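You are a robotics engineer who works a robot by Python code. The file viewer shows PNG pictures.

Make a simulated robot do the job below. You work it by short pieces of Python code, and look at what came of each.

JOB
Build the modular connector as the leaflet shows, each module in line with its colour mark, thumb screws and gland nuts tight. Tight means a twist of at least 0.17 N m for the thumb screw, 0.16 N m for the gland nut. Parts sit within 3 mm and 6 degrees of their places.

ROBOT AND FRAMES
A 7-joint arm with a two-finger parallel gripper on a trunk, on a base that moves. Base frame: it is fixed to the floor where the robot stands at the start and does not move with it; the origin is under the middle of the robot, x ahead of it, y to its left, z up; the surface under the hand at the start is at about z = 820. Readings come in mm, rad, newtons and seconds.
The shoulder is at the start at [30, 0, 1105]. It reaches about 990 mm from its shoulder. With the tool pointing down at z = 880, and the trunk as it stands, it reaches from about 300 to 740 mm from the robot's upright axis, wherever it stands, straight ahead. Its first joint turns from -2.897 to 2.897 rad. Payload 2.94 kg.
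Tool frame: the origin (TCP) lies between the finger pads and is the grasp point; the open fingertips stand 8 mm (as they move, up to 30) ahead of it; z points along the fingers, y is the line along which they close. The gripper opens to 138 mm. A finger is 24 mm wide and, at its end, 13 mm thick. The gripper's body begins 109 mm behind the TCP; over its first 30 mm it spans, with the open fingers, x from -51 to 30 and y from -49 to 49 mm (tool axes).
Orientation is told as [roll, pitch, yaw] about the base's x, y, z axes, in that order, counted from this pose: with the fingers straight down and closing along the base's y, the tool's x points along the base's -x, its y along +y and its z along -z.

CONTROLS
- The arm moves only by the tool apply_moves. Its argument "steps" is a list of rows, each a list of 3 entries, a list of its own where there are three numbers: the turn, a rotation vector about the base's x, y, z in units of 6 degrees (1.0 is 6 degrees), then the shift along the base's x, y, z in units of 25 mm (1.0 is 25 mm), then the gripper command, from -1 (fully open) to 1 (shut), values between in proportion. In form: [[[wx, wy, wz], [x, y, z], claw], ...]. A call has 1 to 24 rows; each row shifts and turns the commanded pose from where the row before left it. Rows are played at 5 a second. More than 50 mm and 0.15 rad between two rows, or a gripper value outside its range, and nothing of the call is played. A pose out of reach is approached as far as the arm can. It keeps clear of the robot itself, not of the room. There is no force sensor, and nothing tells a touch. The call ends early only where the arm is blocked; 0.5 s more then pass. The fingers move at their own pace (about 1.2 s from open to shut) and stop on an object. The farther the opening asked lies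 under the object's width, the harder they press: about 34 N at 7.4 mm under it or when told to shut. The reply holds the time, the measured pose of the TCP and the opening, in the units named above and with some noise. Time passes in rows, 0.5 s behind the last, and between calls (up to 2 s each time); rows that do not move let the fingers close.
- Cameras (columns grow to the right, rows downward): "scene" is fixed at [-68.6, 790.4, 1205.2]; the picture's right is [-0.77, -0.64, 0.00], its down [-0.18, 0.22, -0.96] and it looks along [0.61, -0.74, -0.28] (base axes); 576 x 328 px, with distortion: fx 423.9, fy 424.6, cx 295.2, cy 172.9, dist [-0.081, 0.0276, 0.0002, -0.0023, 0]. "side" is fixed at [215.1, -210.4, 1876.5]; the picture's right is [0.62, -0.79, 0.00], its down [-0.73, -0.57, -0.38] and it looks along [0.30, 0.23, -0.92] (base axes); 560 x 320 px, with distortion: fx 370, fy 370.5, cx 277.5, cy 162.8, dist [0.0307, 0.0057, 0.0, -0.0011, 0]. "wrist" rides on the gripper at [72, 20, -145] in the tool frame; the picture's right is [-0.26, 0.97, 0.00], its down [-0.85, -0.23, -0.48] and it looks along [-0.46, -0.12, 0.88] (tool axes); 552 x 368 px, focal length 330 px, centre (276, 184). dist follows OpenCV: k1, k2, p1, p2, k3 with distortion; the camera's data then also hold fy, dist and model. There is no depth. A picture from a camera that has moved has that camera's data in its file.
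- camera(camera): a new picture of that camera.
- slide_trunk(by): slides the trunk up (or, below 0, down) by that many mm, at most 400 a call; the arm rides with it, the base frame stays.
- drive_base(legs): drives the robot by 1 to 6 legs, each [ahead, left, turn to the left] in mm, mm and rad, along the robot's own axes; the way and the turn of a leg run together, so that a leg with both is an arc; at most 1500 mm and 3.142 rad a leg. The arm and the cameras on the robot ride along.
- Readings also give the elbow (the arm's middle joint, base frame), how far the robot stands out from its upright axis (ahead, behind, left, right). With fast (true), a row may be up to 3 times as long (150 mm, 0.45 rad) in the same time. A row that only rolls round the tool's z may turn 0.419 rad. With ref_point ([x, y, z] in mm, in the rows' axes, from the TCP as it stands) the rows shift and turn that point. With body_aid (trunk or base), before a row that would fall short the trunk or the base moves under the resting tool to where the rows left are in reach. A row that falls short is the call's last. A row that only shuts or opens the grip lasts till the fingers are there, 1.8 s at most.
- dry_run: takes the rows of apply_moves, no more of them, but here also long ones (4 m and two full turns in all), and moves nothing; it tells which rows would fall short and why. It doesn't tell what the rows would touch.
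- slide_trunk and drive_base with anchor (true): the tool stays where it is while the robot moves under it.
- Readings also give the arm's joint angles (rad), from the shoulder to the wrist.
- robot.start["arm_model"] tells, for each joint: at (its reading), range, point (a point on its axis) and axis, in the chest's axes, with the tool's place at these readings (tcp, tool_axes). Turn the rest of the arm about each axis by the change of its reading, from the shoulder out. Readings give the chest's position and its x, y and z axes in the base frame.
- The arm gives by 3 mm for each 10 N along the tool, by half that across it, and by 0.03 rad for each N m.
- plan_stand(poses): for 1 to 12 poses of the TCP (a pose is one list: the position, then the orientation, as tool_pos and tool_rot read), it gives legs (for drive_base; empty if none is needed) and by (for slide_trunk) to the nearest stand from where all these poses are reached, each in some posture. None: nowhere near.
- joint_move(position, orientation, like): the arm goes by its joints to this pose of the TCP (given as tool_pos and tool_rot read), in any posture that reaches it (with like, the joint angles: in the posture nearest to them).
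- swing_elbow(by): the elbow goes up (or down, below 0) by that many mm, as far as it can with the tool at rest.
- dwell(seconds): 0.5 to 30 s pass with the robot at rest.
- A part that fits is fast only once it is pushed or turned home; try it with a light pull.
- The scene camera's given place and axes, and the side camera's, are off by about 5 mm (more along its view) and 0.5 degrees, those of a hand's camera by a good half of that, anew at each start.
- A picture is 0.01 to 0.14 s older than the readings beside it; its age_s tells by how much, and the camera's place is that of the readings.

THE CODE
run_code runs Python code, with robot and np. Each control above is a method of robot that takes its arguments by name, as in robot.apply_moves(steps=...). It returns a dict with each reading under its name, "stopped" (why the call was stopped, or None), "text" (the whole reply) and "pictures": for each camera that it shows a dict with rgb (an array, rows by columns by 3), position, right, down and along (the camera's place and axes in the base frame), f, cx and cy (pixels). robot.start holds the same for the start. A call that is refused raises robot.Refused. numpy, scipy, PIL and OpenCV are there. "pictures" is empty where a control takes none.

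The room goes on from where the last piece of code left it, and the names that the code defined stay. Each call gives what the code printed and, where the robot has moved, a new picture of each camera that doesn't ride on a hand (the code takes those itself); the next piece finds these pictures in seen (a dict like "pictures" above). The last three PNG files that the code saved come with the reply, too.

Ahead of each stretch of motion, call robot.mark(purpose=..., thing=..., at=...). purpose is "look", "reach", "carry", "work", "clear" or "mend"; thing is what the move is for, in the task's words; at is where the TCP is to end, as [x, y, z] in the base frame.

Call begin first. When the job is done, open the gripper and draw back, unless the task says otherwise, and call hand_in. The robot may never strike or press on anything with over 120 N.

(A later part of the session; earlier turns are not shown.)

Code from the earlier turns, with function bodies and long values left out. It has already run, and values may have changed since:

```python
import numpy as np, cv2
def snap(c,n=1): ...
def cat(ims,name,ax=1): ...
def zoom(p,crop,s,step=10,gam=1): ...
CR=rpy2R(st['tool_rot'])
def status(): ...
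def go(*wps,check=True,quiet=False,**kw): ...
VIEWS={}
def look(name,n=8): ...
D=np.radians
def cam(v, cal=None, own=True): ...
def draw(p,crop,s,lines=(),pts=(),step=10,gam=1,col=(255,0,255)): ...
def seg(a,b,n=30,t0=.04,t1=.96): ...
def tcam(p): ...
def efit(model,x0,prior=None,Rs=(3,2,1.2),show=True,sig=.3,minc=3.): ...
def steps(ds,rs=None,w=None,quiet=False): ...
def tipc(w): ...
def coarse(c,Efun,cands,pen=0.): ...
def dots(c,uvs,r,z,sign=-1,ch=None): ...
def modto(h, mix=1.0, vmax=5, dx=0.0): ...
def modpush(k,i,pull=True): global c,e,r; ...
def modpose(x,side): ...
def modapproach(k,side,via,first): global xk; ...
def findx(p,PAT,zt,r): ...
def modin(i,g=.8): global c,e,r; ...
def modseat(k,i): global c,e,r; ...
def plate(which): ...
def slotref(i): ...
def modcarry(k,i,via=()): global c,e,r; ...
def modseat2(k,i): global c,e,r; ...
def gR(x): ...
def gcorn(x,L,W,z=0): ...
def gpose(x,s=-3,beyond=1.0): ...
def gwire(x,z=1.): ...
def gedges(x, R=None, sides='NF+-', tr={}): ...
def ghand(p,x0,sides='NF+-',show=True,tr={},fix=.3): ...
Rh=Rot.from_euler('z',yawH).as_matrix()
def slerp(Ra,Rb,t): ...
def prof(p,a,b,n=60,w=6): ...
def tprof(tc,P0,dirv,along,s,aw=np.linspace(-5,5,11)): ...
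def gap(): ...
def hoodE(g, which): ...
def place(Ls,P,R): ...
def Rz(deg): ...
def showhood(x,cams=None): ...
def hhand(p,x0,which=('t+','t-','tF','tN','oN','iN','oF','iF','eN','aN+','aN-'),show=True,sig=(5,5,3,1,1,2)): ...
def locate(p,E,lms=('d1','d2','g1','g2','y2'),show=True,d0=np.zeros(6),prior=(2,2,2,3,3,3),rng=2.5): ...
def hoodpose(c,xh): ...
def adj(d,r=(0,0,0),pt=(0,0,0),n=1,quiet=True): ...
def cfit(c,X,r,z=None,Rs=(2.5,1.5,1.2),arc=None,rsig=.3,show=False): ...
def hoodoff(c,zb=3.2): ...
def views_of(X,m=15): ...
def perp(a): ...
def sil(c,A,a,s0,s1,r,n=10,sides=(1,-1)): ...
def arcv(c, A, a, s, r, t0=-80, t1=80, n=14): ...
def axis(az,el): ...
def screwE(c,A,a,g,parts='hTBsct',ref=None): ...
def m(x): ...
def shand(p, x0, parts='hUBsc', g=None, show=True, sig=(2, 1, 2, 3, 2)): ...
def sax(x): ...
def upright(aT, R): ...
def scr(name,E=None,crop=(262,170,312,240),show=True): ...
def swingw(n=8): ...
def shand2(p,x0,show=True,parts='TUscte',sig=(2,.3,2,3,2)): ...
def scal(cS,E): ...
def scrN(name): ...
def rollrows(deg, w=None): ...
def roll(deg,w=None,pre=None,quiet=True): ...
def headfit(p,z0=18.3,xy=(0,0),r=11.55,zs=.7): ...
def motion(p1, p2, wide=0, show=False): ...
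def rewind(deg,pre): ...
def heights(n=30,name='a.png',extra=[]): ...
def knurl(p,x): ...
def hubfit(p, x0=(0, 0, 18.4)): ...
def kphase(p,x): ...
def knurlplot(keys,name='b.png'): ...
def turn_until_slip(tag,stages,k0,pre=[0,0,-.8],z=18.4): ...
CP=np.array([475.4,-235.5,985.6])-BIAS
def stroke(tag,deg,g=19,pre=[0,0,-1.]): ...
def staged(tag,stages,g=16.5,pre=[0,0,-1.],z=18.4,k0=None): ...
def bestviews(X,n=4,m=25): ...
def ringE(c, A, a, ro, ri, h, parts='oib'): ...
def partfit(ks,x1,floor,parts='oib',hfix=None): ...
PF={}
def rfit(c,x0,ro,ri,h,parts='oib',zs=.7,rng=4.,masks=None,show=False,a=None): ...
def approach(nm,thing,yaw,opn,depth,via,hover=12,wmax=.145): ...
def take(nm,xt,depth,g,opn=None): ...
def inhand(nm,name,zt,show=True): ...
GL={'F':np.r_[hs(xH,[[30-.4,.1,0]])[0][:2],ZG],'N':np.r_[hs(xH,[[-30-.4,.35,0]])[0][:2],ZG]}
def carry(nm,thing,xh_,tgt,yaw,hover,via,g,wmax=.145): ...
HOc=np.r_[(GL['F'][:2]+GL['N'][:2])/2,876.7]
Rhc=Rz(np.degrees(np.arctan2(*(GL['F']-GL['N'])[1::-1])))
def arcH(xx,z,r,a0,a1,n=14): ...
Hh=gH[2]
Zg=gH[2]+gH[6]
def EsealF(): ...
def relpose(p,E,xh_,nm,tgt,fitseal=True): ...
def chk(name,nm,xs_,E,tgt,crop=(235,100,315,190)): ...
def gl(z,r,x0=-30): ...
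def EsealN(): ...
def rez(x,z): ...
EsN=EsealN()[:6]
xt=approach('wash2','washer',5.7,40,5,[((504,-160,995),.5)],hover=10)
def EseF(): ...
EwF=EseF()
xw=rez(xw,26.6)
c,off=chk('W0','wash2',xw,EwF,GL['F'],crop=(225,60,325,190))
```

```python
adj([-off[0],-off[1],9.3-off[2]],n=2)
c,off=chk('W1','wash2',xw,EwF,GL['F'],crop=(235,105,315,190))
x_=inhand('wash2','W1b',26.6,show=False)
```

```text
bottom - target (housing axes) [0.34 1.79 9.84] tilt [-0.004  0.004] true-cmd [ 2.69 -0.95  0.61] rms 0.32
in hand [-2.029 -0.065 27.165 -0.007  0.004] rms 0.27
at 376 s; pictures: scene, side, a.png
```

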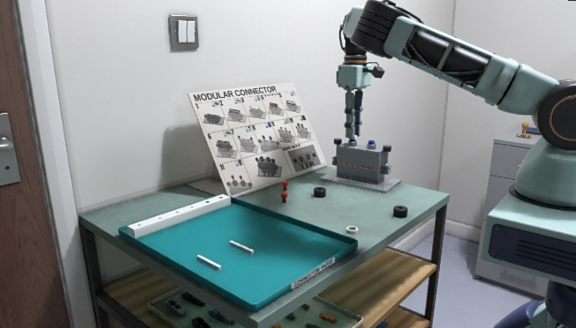

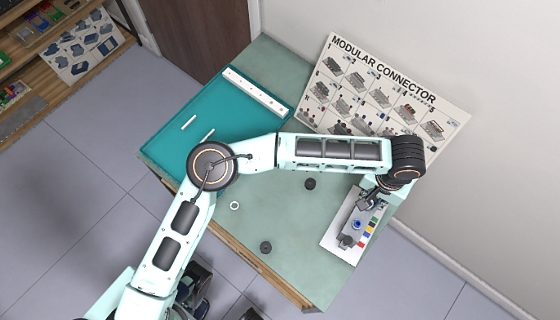

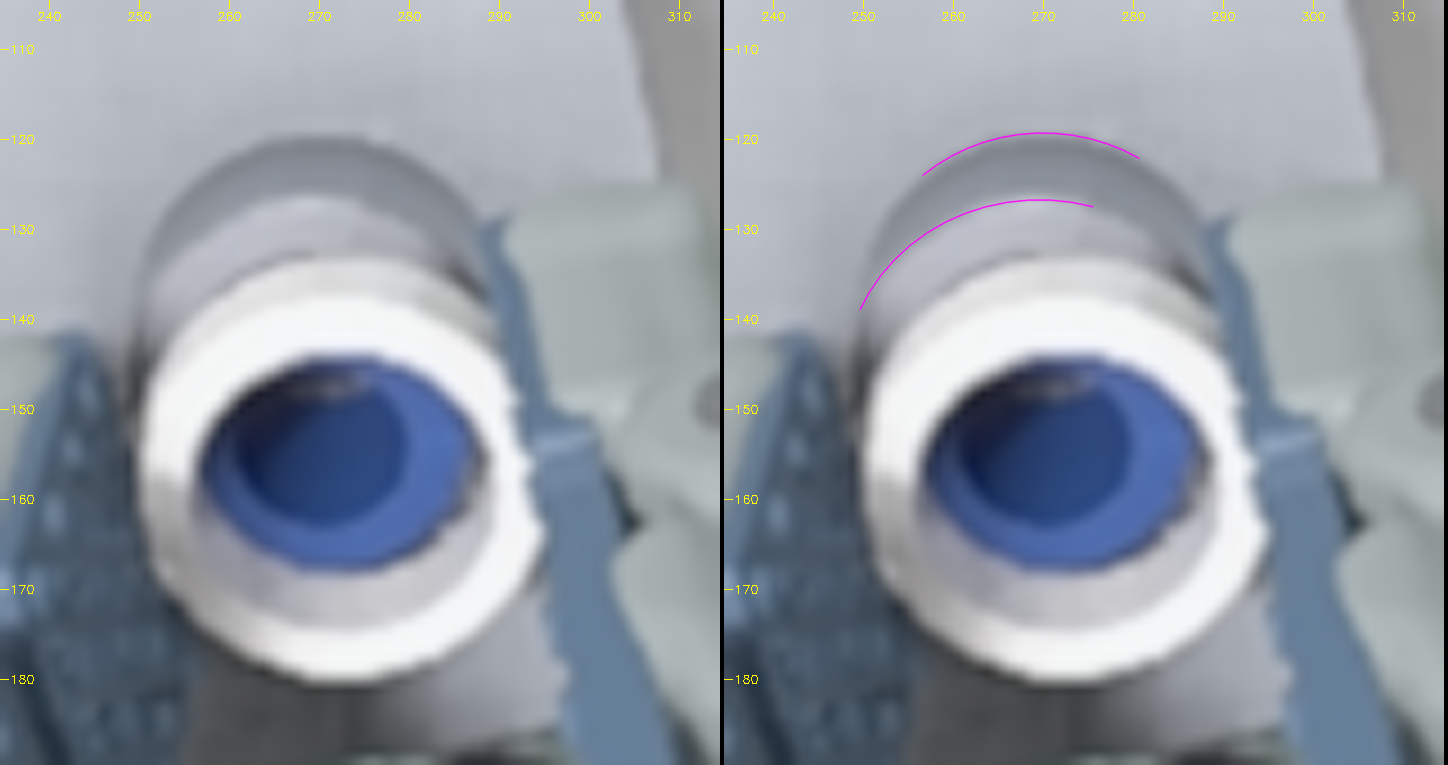

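```python
adj([-off[0],-off[1]*.85,9.2-off[2]],n=1)
c,off=chk('W2','wash2',xw,EwF,GL['F'],crop=(235,105,315,190))
```

```text
bottom - target (housing axes) [-0.36  1.24  9.47] tilt [-0.002  0.003] true-cmd [ 2.13 -0.03  0.88] rms 0.32
at 377 s; pictures: scene, side, a.png
```

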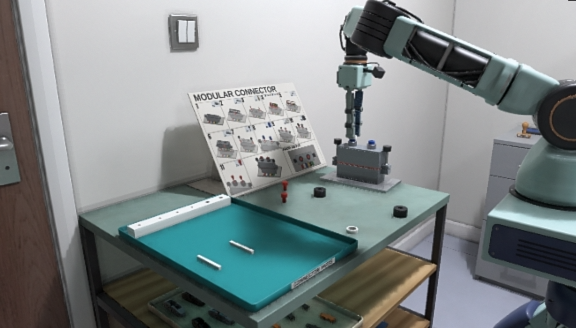

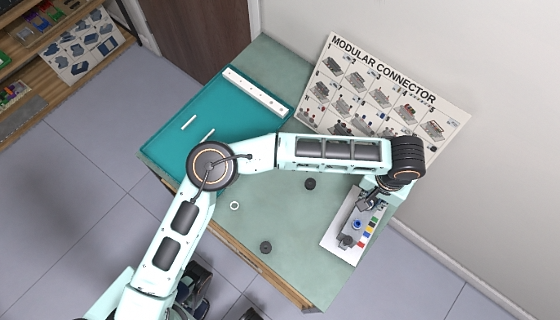

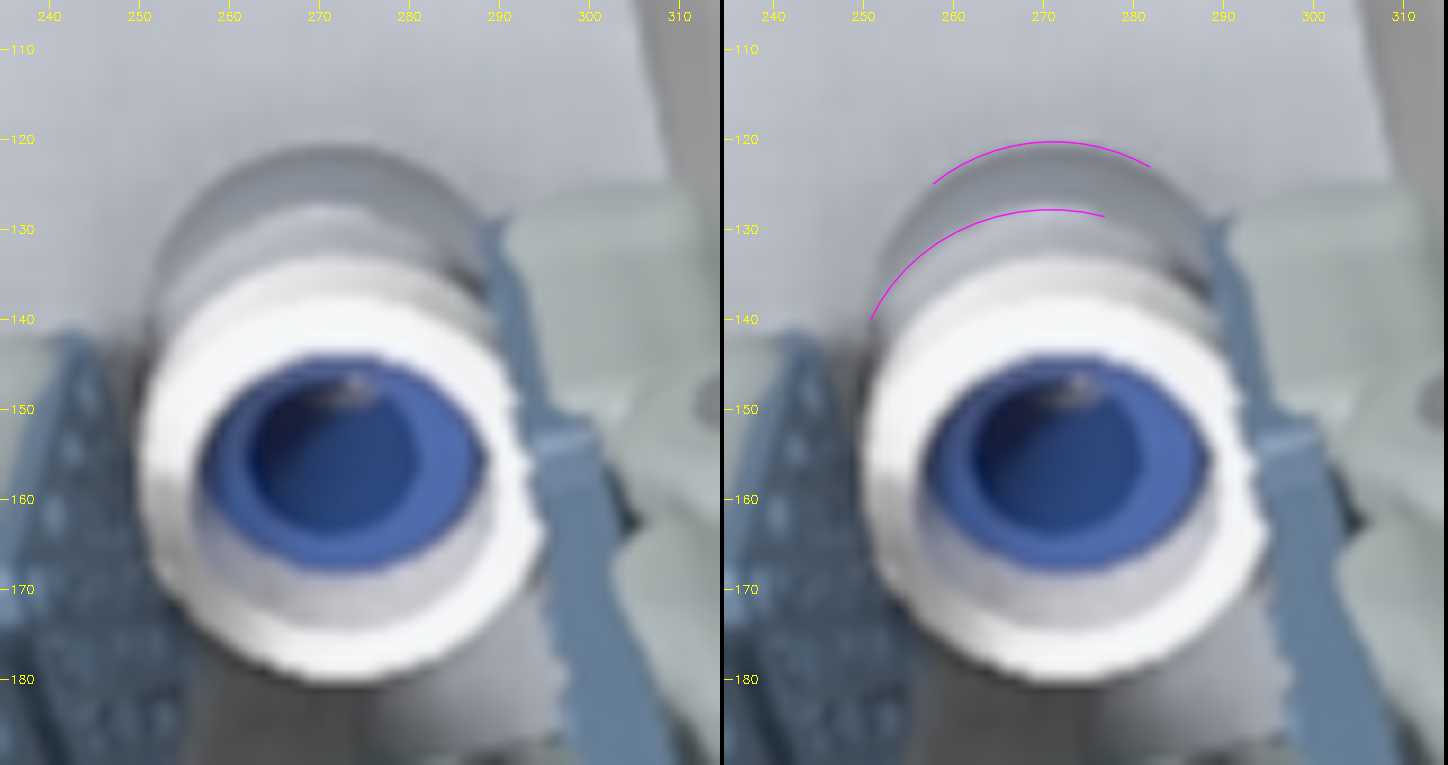

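```python
def circT(x,y,z,r,a0=0,a1=360,n=40):
    t=D(np.linspace(a0,a1,n));return np.stack([x+r*np.cos(t),y+r*np.sin(t),np.full(n,z)],1)
def direct(name,zw,gap,show=True):
    tc=tcam(VIEWS[name])
    Ew=lambda v:[circT(v[0],v[1],zw,v[2],-50,70,20),circT(v[0],v[1],zw+7.1,v[2],135,260,22)]
    v=efit(lambda v:[(tc,L) for L in Ew(v)],[-1.8,0,9.2],None,Rs=(2,1.5,1.2))
    zs_=zw+7.1+gap
    Es=lambda s:[circT(s[0],s[1],zs_,5.28,60,330,30)]
    s=coarse(tc,Es,[[v[0]+i,v[1]+j] for i in np.arange(-3,3.1,.3) for j in np.arange(-3,3.1,.3)])
    s=efit(lambda s:[(tc,L) for L in Es(s)],s,None,Rs=(1.5,1.2))
    d=CR@np.r_[s-v[:2],0];print('move needed (base)',d.round(2),'housing',(d@Rh).round(2))
    if show: cat([draw(tc,(245,128,300,185),14,lines=Ew(v)+Es(s),gam=.7)],'b.png')
    return d
for nm,g in (('W0',6.5),('W1',1.3),('W2',1.0)): d=direct(nm,26.8,g)
```

```text
x [-1.74  0.02  8.97] n 42 rms 0.15 bad edges []
x [-2.71  1.34] n 27 rms 0.39 bad edges []
move needed (base) [0.84 1.41 0.  ] housing [0.97 1.32 0.  ]
x [-1.79 -0.    9.03] n 42 rms 0.17 bad edges []
x [-4.7   3.32] n 24 rms 0.68 bad edges []
move needed (base) [2.56 3.59 0.  ] housing [2.9  3.32 0.  ]
x [-1.77 -0.    9.06] n 42 rms 0.19 bad edges []
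x [-4.6  3.3] n 25 rms 0.63 bad edges []
move needed (base) [2.49 3.56 0.  ] housing [2.83 3.3  0.  ]
at 377 s; pictures: b.png
```

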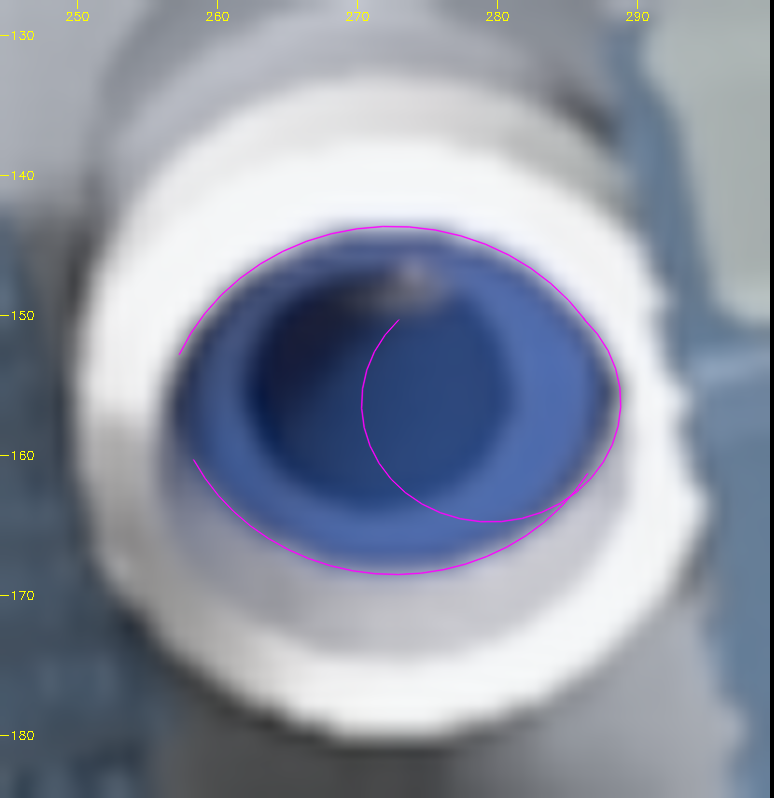

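```python
def direct(name,zw,gap,off,show=True):
    tc=tcam(VIEWS[name])
    Ew=lambda v:[circT(v[0],v[1],zw,v[2],-50,70,20),circT(v[0],v[1],zw+7.1,v[2],135,260,22)]
    v=efit(lambda v:[(tc,L) for L in Ew(v)],[xw[0],0,9.05],None,Rs=(2,1.5,1.2),show=False)
    zs_=zw+7.1+gap
    Es=lambda s:[circT(s[0],s[1],zs_,5.28,60,330,30)]
    s0=v[:2]-(off@CR)[:2]
    s=coarse(tc,Es,[s0+[i,j] for i in np.arange(-1.2,1.21,.2) for j in np.arange(-1.2,1.21,.2)])
    s=efit(lambda s:[(tc,L) for L in Es(s)],s,None,Rs=(1.5,1.2))
    d=CR@np.r_[s-v[:2],0];print('move needed (base)',d.round(2),'housing',(d@Rh).round(2))
    if show: cat([draw(tc,(245,128,300,185),14,lines=Ew(v)+Es(s),gam=.7)],'b.png')
    return d
d=direct('W2',26.8,1.0,off)
```

```text
x [-2.9  -1.03] n 30 rms 0.22 bad edges []
move needed (base) [ 1.23 -0.91  0.  ] housing [ 1.13 -1.03  0.  ]
at 377 s; pictures: b.png
```

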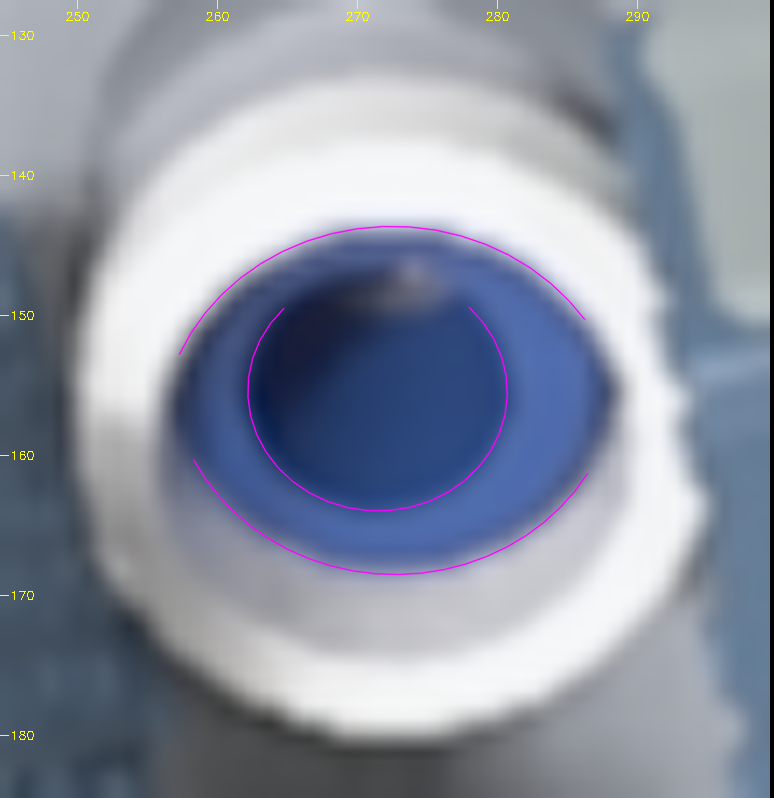

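```python
steps([[.8,-.95,0],[0,0,-1.5],[0,0,-2]],quiet=True)
c,off=chk('W3','wash2',xw,EwF,GL['F'],crop=(235,105,315,190))
x_=inhand('wash2','W3b',26.6,show=False);status()
```

```text
bottom - target (housing axes) [ 0.3  -0.44  4.78] tilt [-0.005  0.004] true-cmd [ 2.27 -0.69 -0.31] rms 0.34
in hand [-1.758 -0.082 26.634  0.005 -0.003] rms 0.23
t 378.0 cmd [ 570.3 -230.7  977.2] read [574.9, -232.6, 975.1] cam-cmd [ 3.9  -1.5  -3.31] rot err mrad [-1.   1.2  9. ] w 24.2 q [-0.284, 1.189, -1.456, 1.285, -1.97, -1.573, 2.059]
at 378 s; pictures: scene, side, a.png
```

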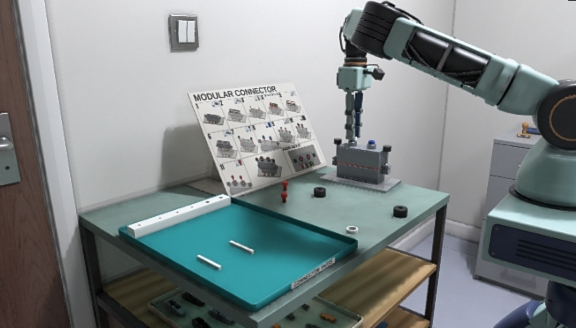

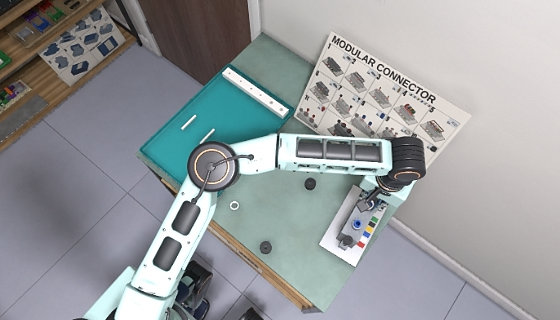

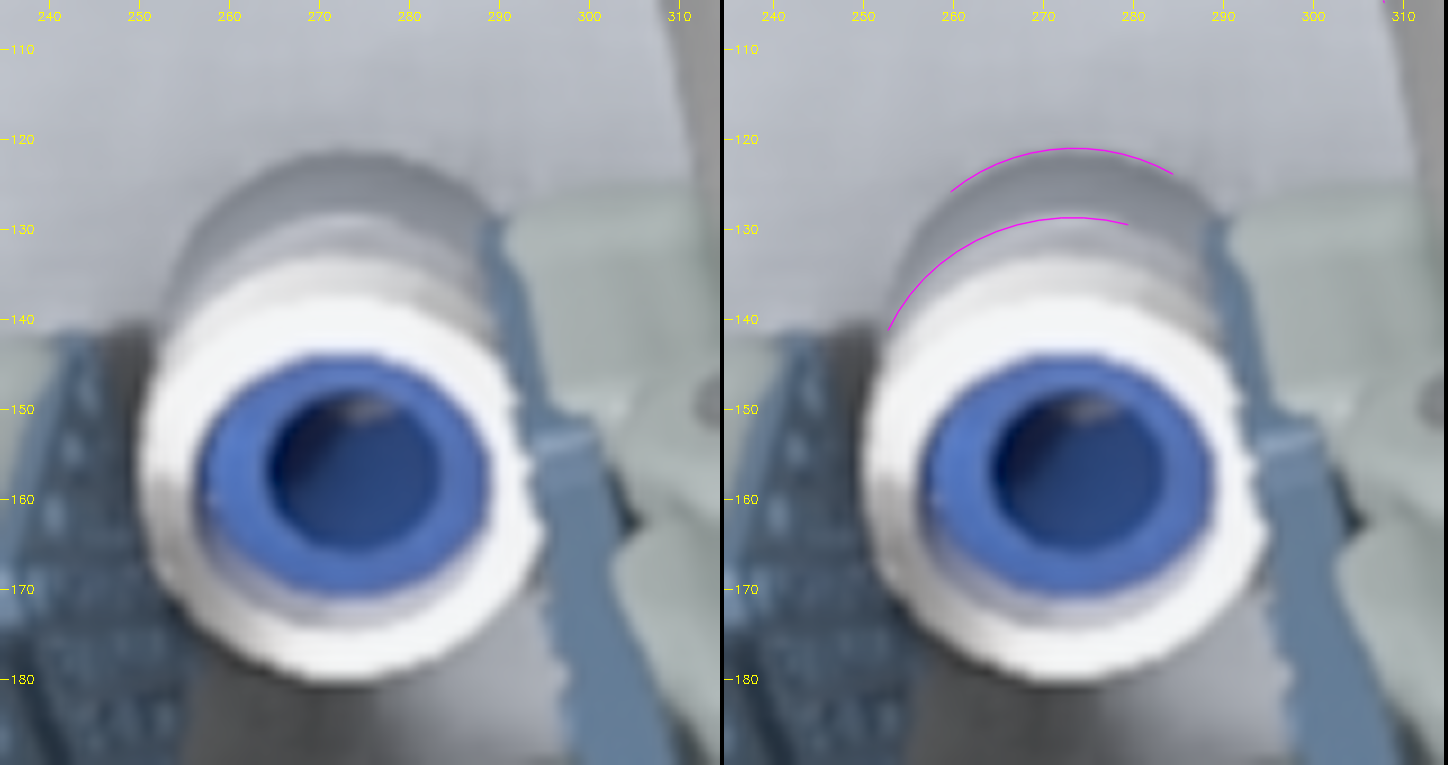

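```python
robot.mark(purpose='work',thing='washer',at=[float(v) for v in CP+[0,0,-7.5]])
steps([[0,.1,-3],[0,.1,-2.8],[0,0,-1.7]],quiet=True)
c,off=chk('W4','wash2',xw,EwF,GL['F'],crop=(235,105,315,190))
x_=inhand('wash2','W4b',26.6,show=False);status()
```

```text
bottom - target (housing axes) [ 0.58 -0.53  1.41] tilt [-0.005  0.003] true-cmd [ 2.53 -0.9   3.82] rms 0.36
in hand [-1.72  -0.044 26.587  0.012 -0.003] rms 0.26
t 378.8 cmd [ 570.3 -230.5  969.7] read [573.9, -232.1, 973.9] cam-cmd [ 4.05 -2.58  2.54] rot err mrad [-2.4  0.8  7.9] w 24.2 q [-0.283, 1.194, -1.45, 1.285, -1.967, -1.567, 2.059]
at 379 s; pictures: scene, side, a.png
```

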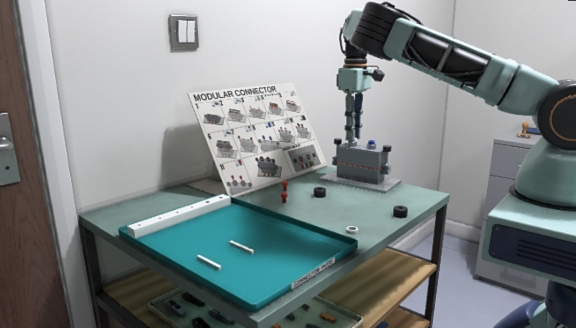

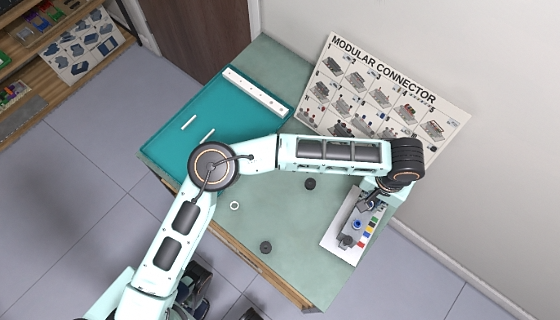

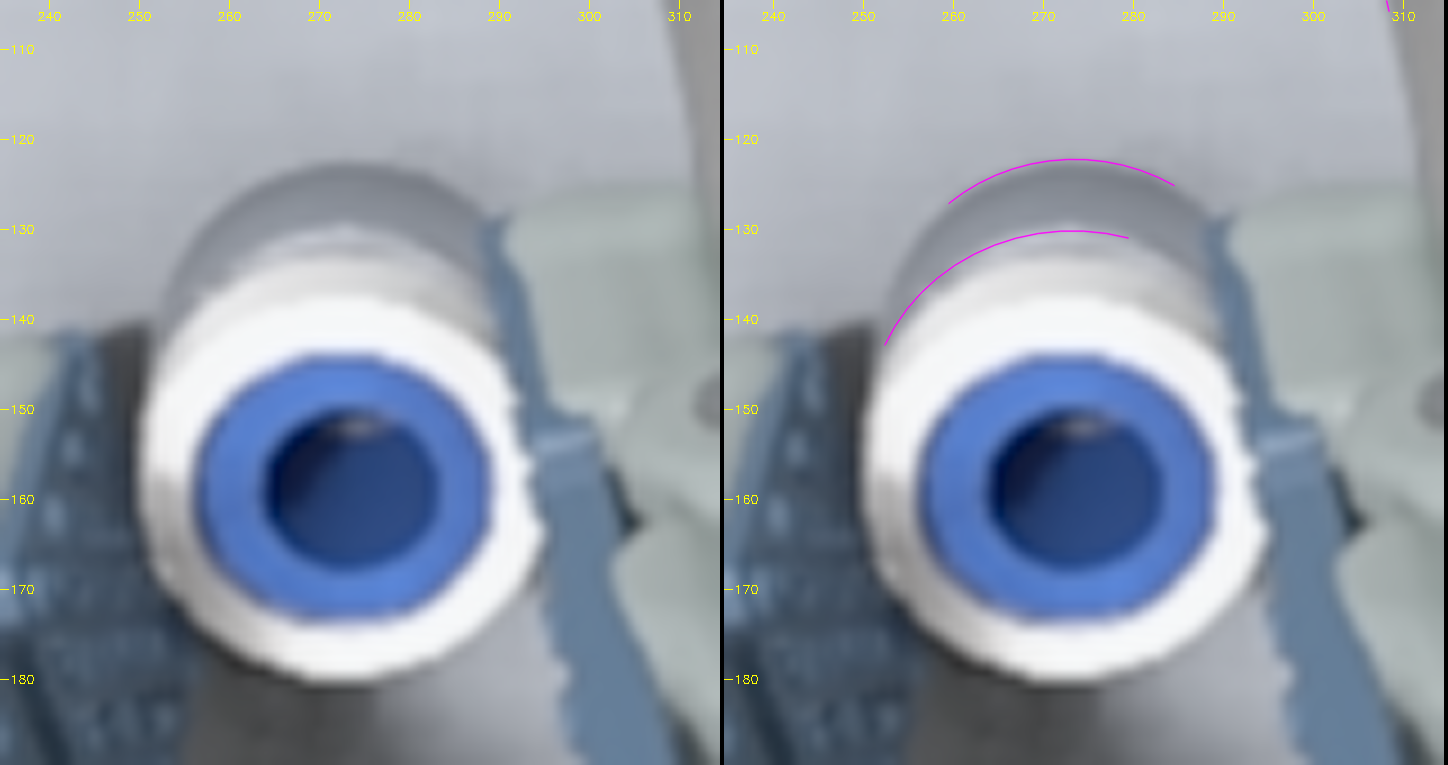

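```python
robot.mark(purpose='clear',thing='washer',at=[float(v) for v in CP+[0,0,30]])
steps([[0,0,3],[0,0,0]],w=[17,38],quiet=True)
go((CP+[0,0,24],CR,40),settle=1)
p=look('W5')
S=snap('scene',30);VIEWS['S10']=S
cat([zoom(p,(235,40,320,175),7,gam=.7),zoom(S,(340,130,385,160),22,gam=.9)],'a.png')
```

```text
t 380.6 cmd [ 570.3 -230.5  996.7] read [572.8, -232.0, 995.9] cam-cmd [ 1.98 -1.05 -0.48] rot err mrad [-3.  -0.2  6.8] w 39.8 q [-0.283, 1.162, -1.47, 1.264, -1.991, -1.6, 2.072]
at 381 s; pictures: scene, side, a.png
```

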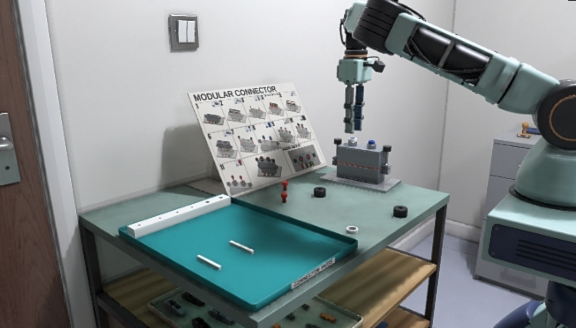

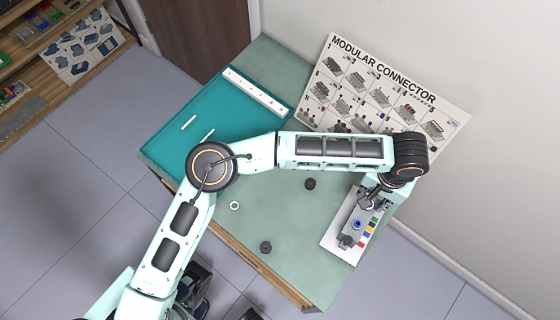

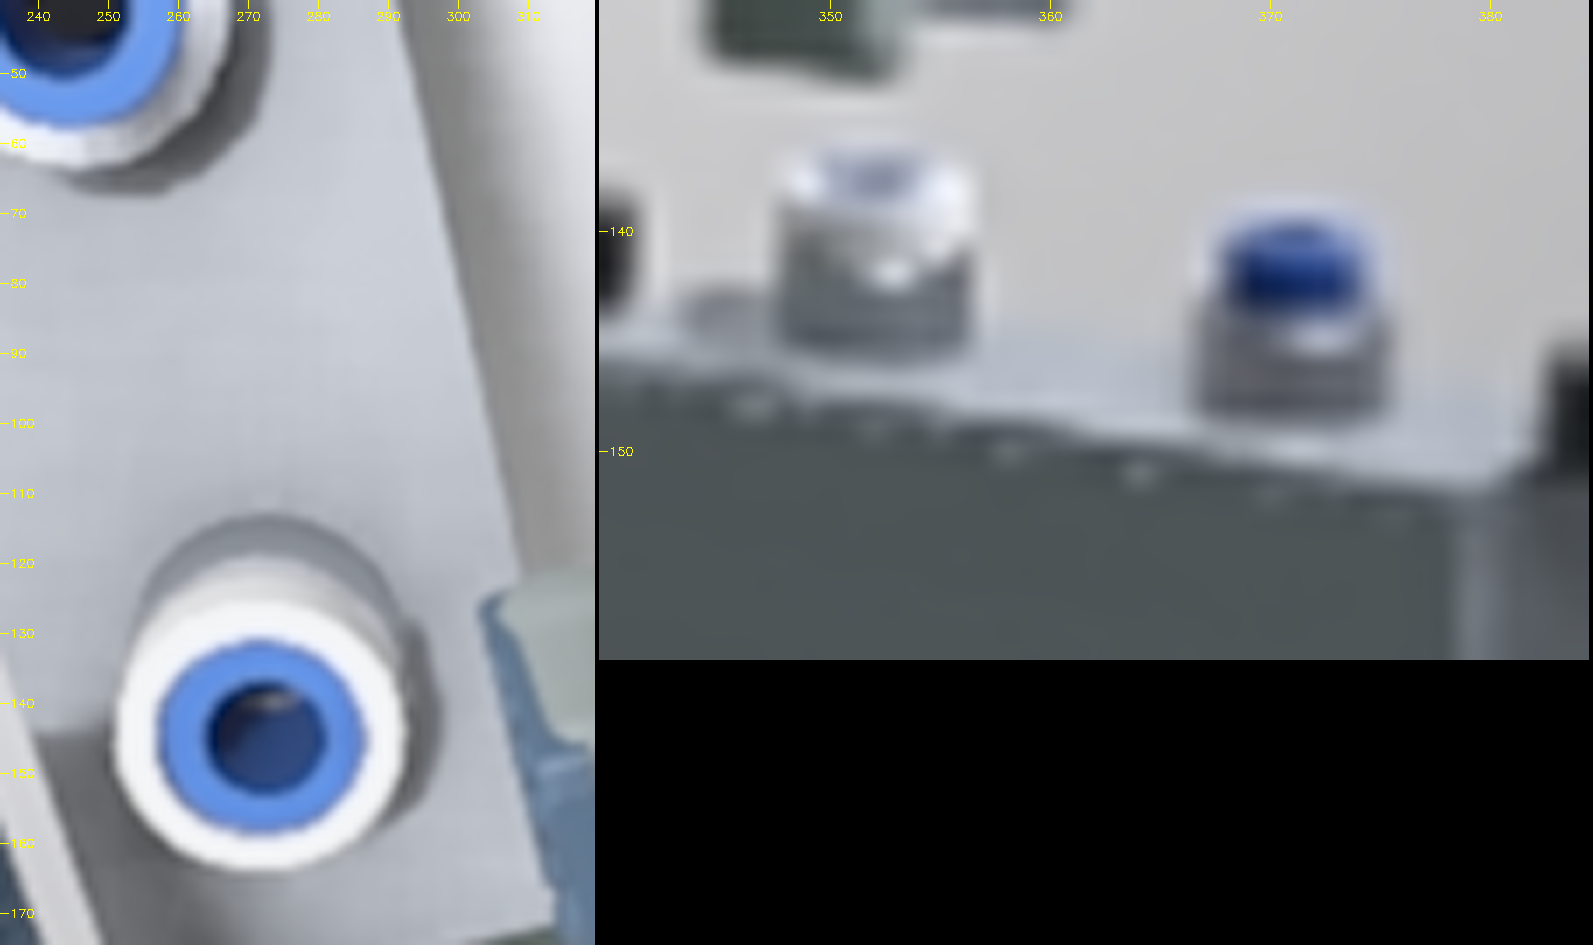

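```python
Sd=snap('side',10);VIEWS['Sd10']=Sd;cD=cam('Sd10')
f=PF['wash1']
Ls=[seg([250,y,835],[520,y,835],10) for y in (100,120,140)]+[circT(f[0],f[1],f[2],12.4),circT(f[0],f[1],f[2],36)]
Ls+= [circT(PF[k][0],PF[k][1],PF[k][2],PF[k][3]) for k in ('nut1','nut2','plug1','plug2')]
cat([draw(cD,(190,130,340,270),7,lines=Ls)],'a.png')
```

```text
at 381 s; pictures: a.png
```

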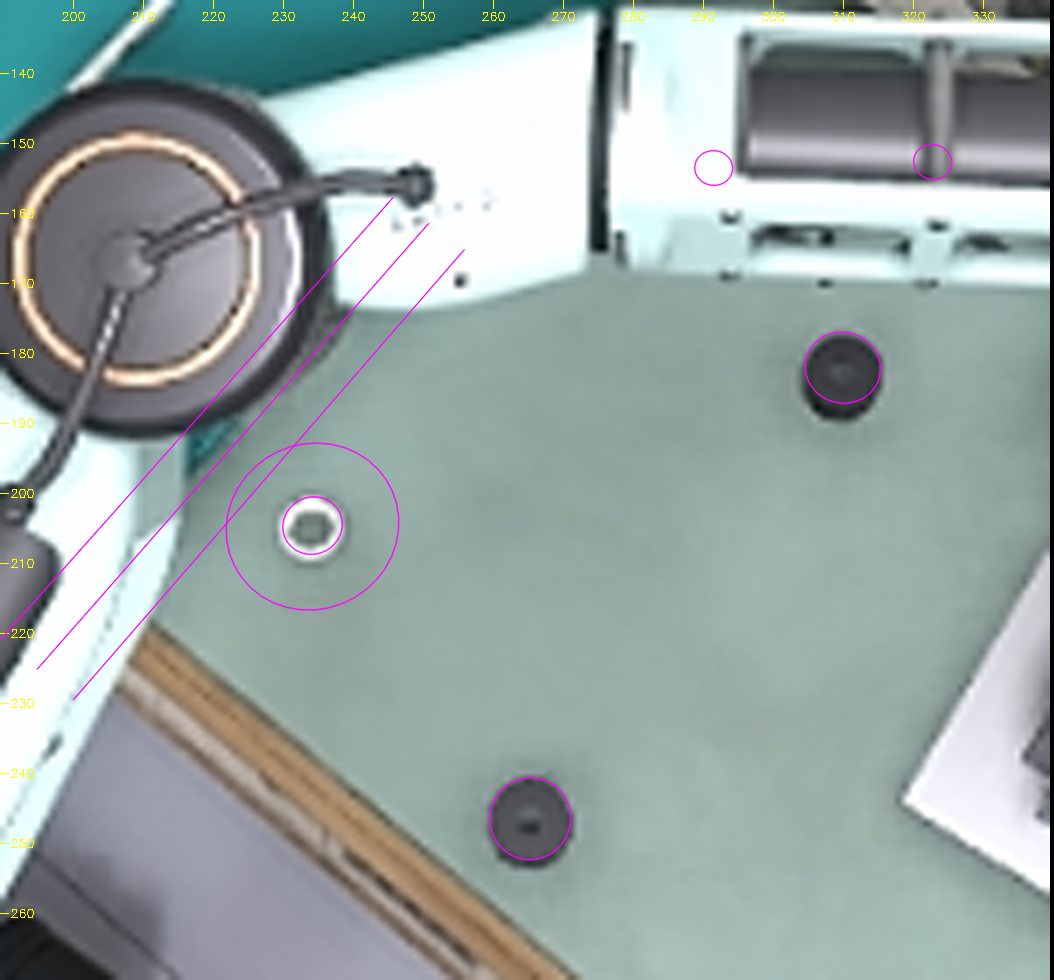

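```python
xt=approach('wash1','washer',5.7,40,5,[((520,-150,997),.5)],hover=10)
```

```text
t 383.5 cmd [373.7  75.  869.8] read [377.5, 74.7, 870.0] cam-cmd [ 3.99 -0.3   0.48] rot err mrad [2.1 0.1 7.9] w 39.8 q [-1.363, 1.253, -1.524, 2.234, -1.796, -1.344, 2.199]
x [374.16  72.53 828.56] n 95 rms 0.29 bad edges []
in tool [ 3.13 -1.48 41.12]
at 384 s; pictures: scene, side, a.png
```

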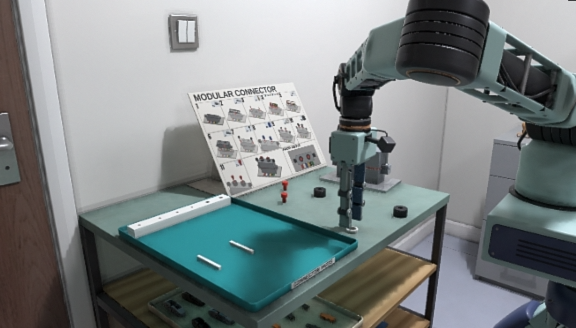

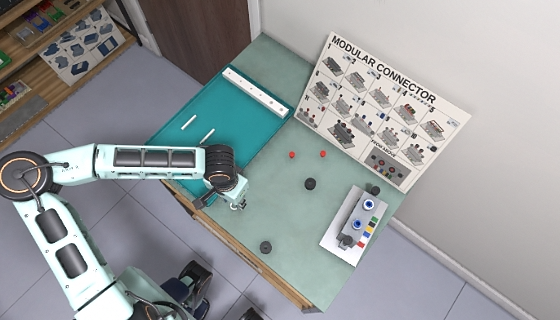

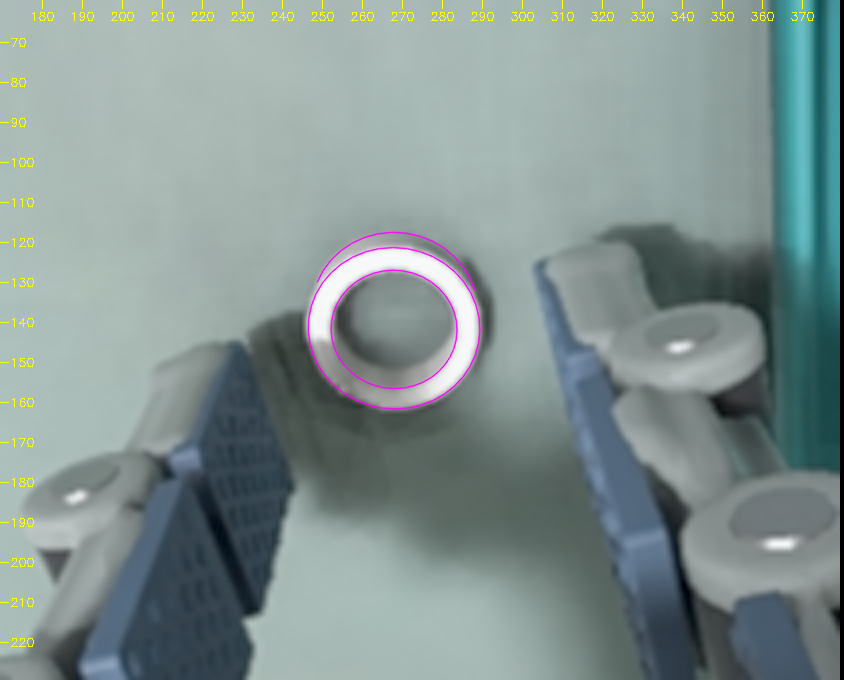

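```python
xw=take('wash1',xt+[-.3,0,.5],5,17)
```

```text
t 385.5 cmd [371.1  73.2 854.3] read [375.0, 71.6, 854.5] cam-cmd [ 2.47 -0.78  0.07] rot err mrad [ 2.7 -0.6  8.9] w 24.7 q [-1.354, 1.283, -1.492, 2.25, -1.749, -1.333, 2.175]
in hand [-0.267  0.172 26.526 -0.005  0.004] rms 0.35
at 386 s; pictures: scene, side, a.png
```

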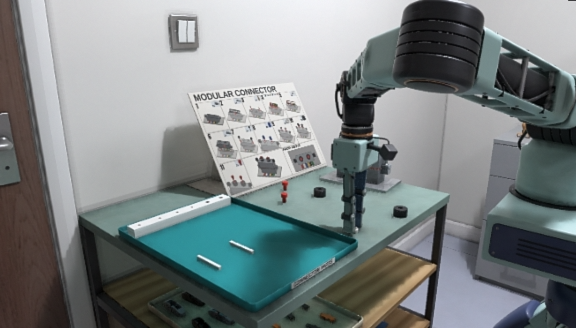

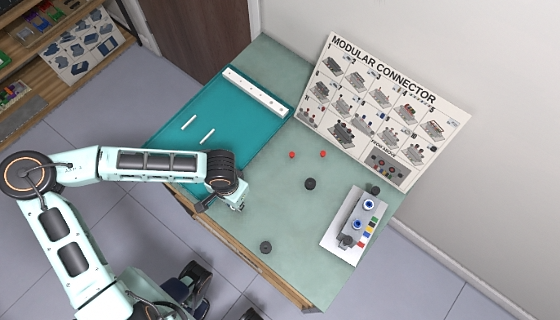

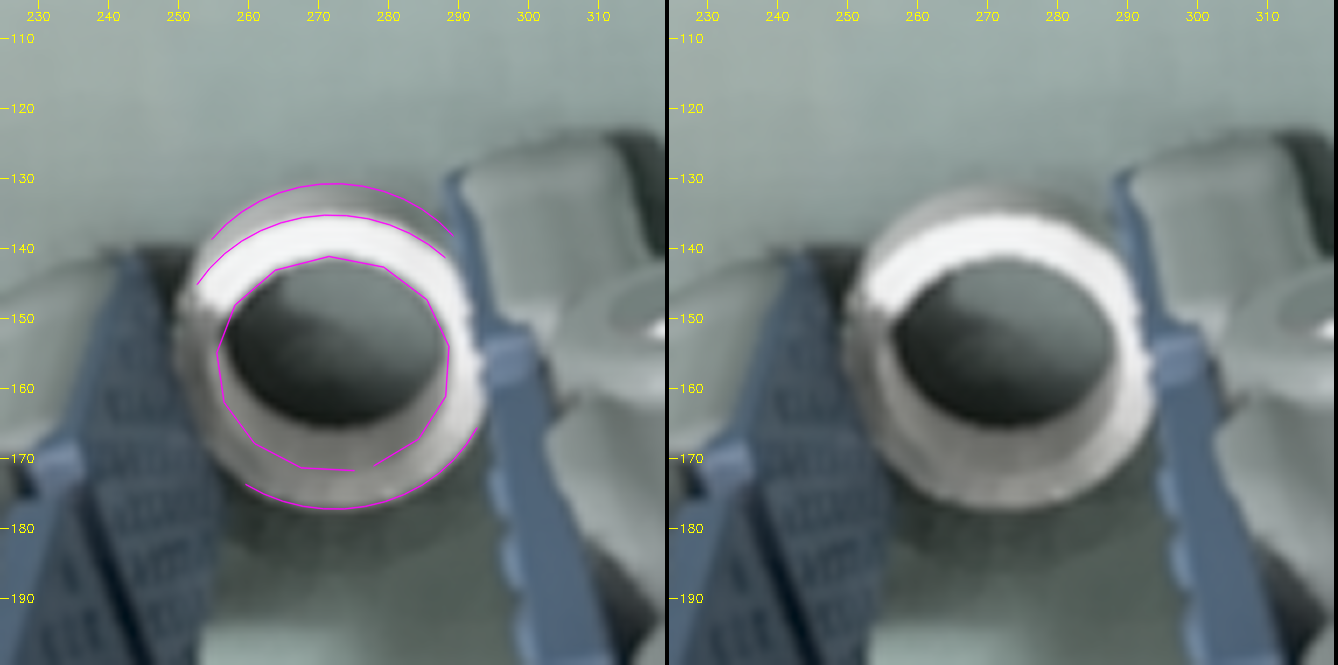

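```python
xw=rez(xw,26.7)
bT=carry('wash1','washer',xw,GL['N'],5.7,13,[((378,58,910),0),((475,-150,1000),1)],17)
c,off=chk('X0','wash1',xw,EsN,GL['N'],crop=(235,105,315,190))
d=direct('X0',26.7,off[2]-8.2,off)
```

```text
t 388.6 cmd [ 511.2 -235.2  986.2] read [510.8, -237.3, 986.6] cam-cmd [-0.59 -1.69  0.36] rot err mrad [ 0.4 -2.2  6.9] w 16.2 q [-0.379, 1.119, -1.506, 1.538, -2.023, -1.527, 1.906]
bottom - target (housing axes) [-2.91  1.62 15.58] tilt [0.006 0.005] true-cmd [-0.67 -0.3   1.58] rms 0.26
x [-3.45 -1.07] n 30 rms 0.17 bad edges []
move needed (base) [ 3.51 -0.9   0.  ] housing [ 3.41 -1.25  0.  ]
at 389 s; pictures: scene, side, a.png, b.png
```

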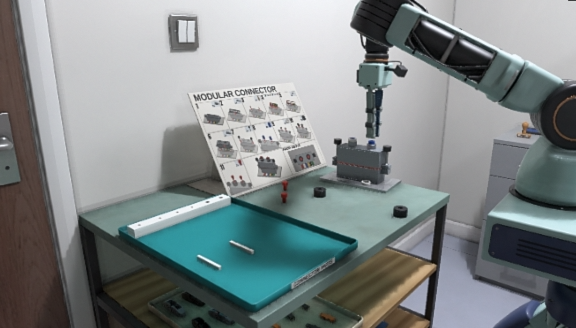

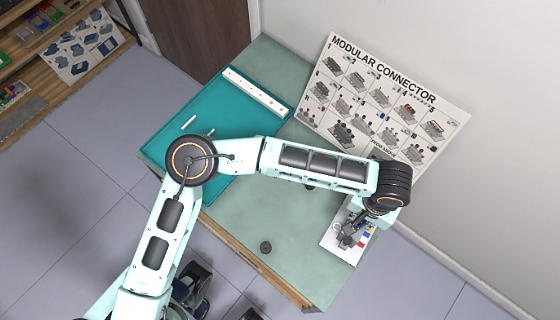

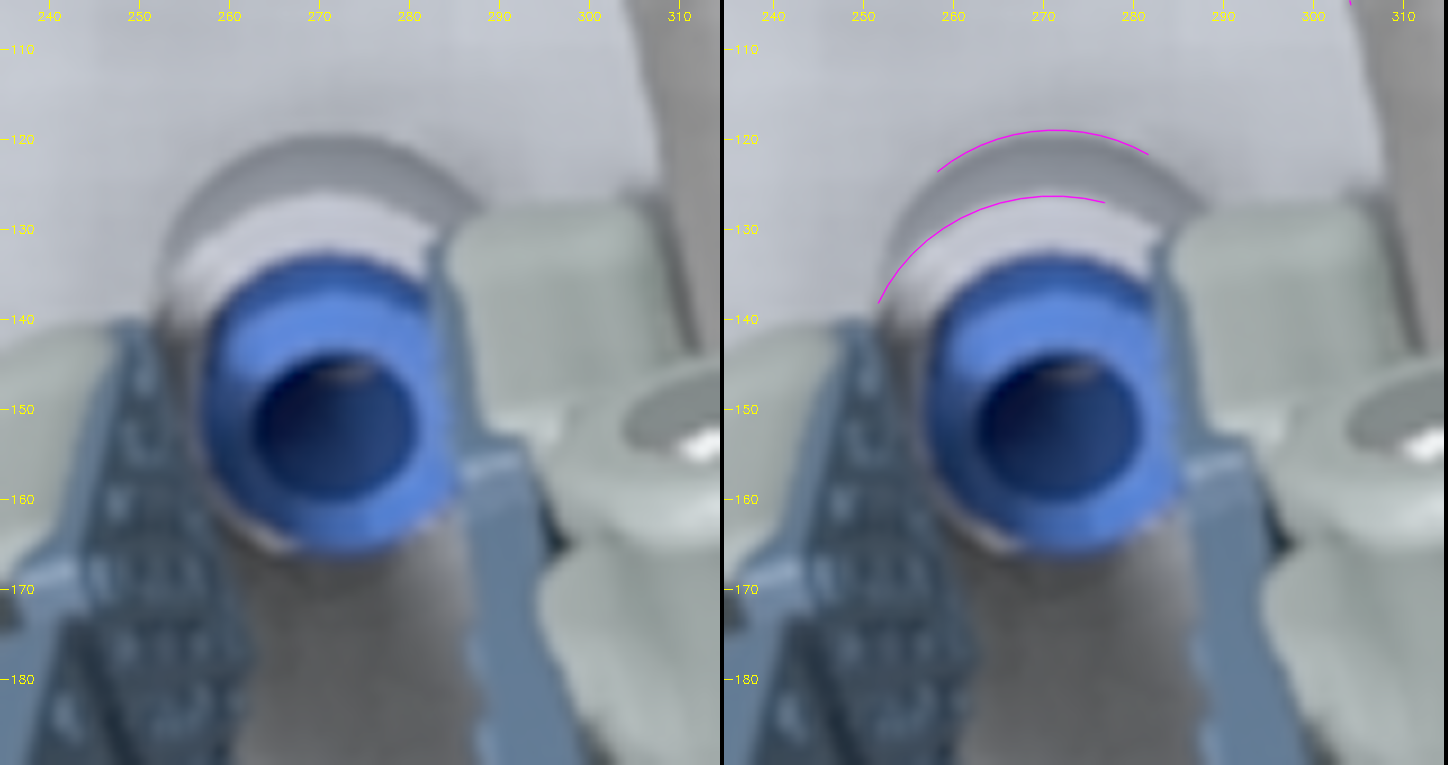

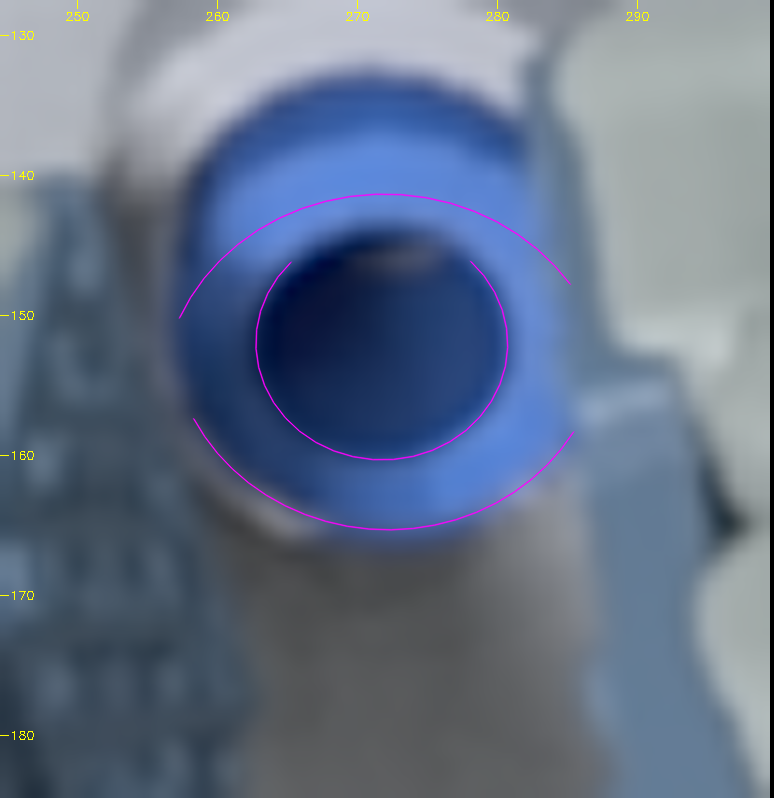

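```python
S=snap('scene',30);VIEWS['S11']=S;Sd=snap('side',20);VIEWS['Sd11']=Sd
p=VIEWS['X0']
cat([zoom(S,(320,125,410,200),10,gam=.9),zoom(Sd,(305,190,390,275),9,gam=1.3)],'a.png')
cat([zoom(p,(0,0,552,368),3,step=50)],'b.png')
```

```text
at 389 s; pictures: a.png, b.png
```

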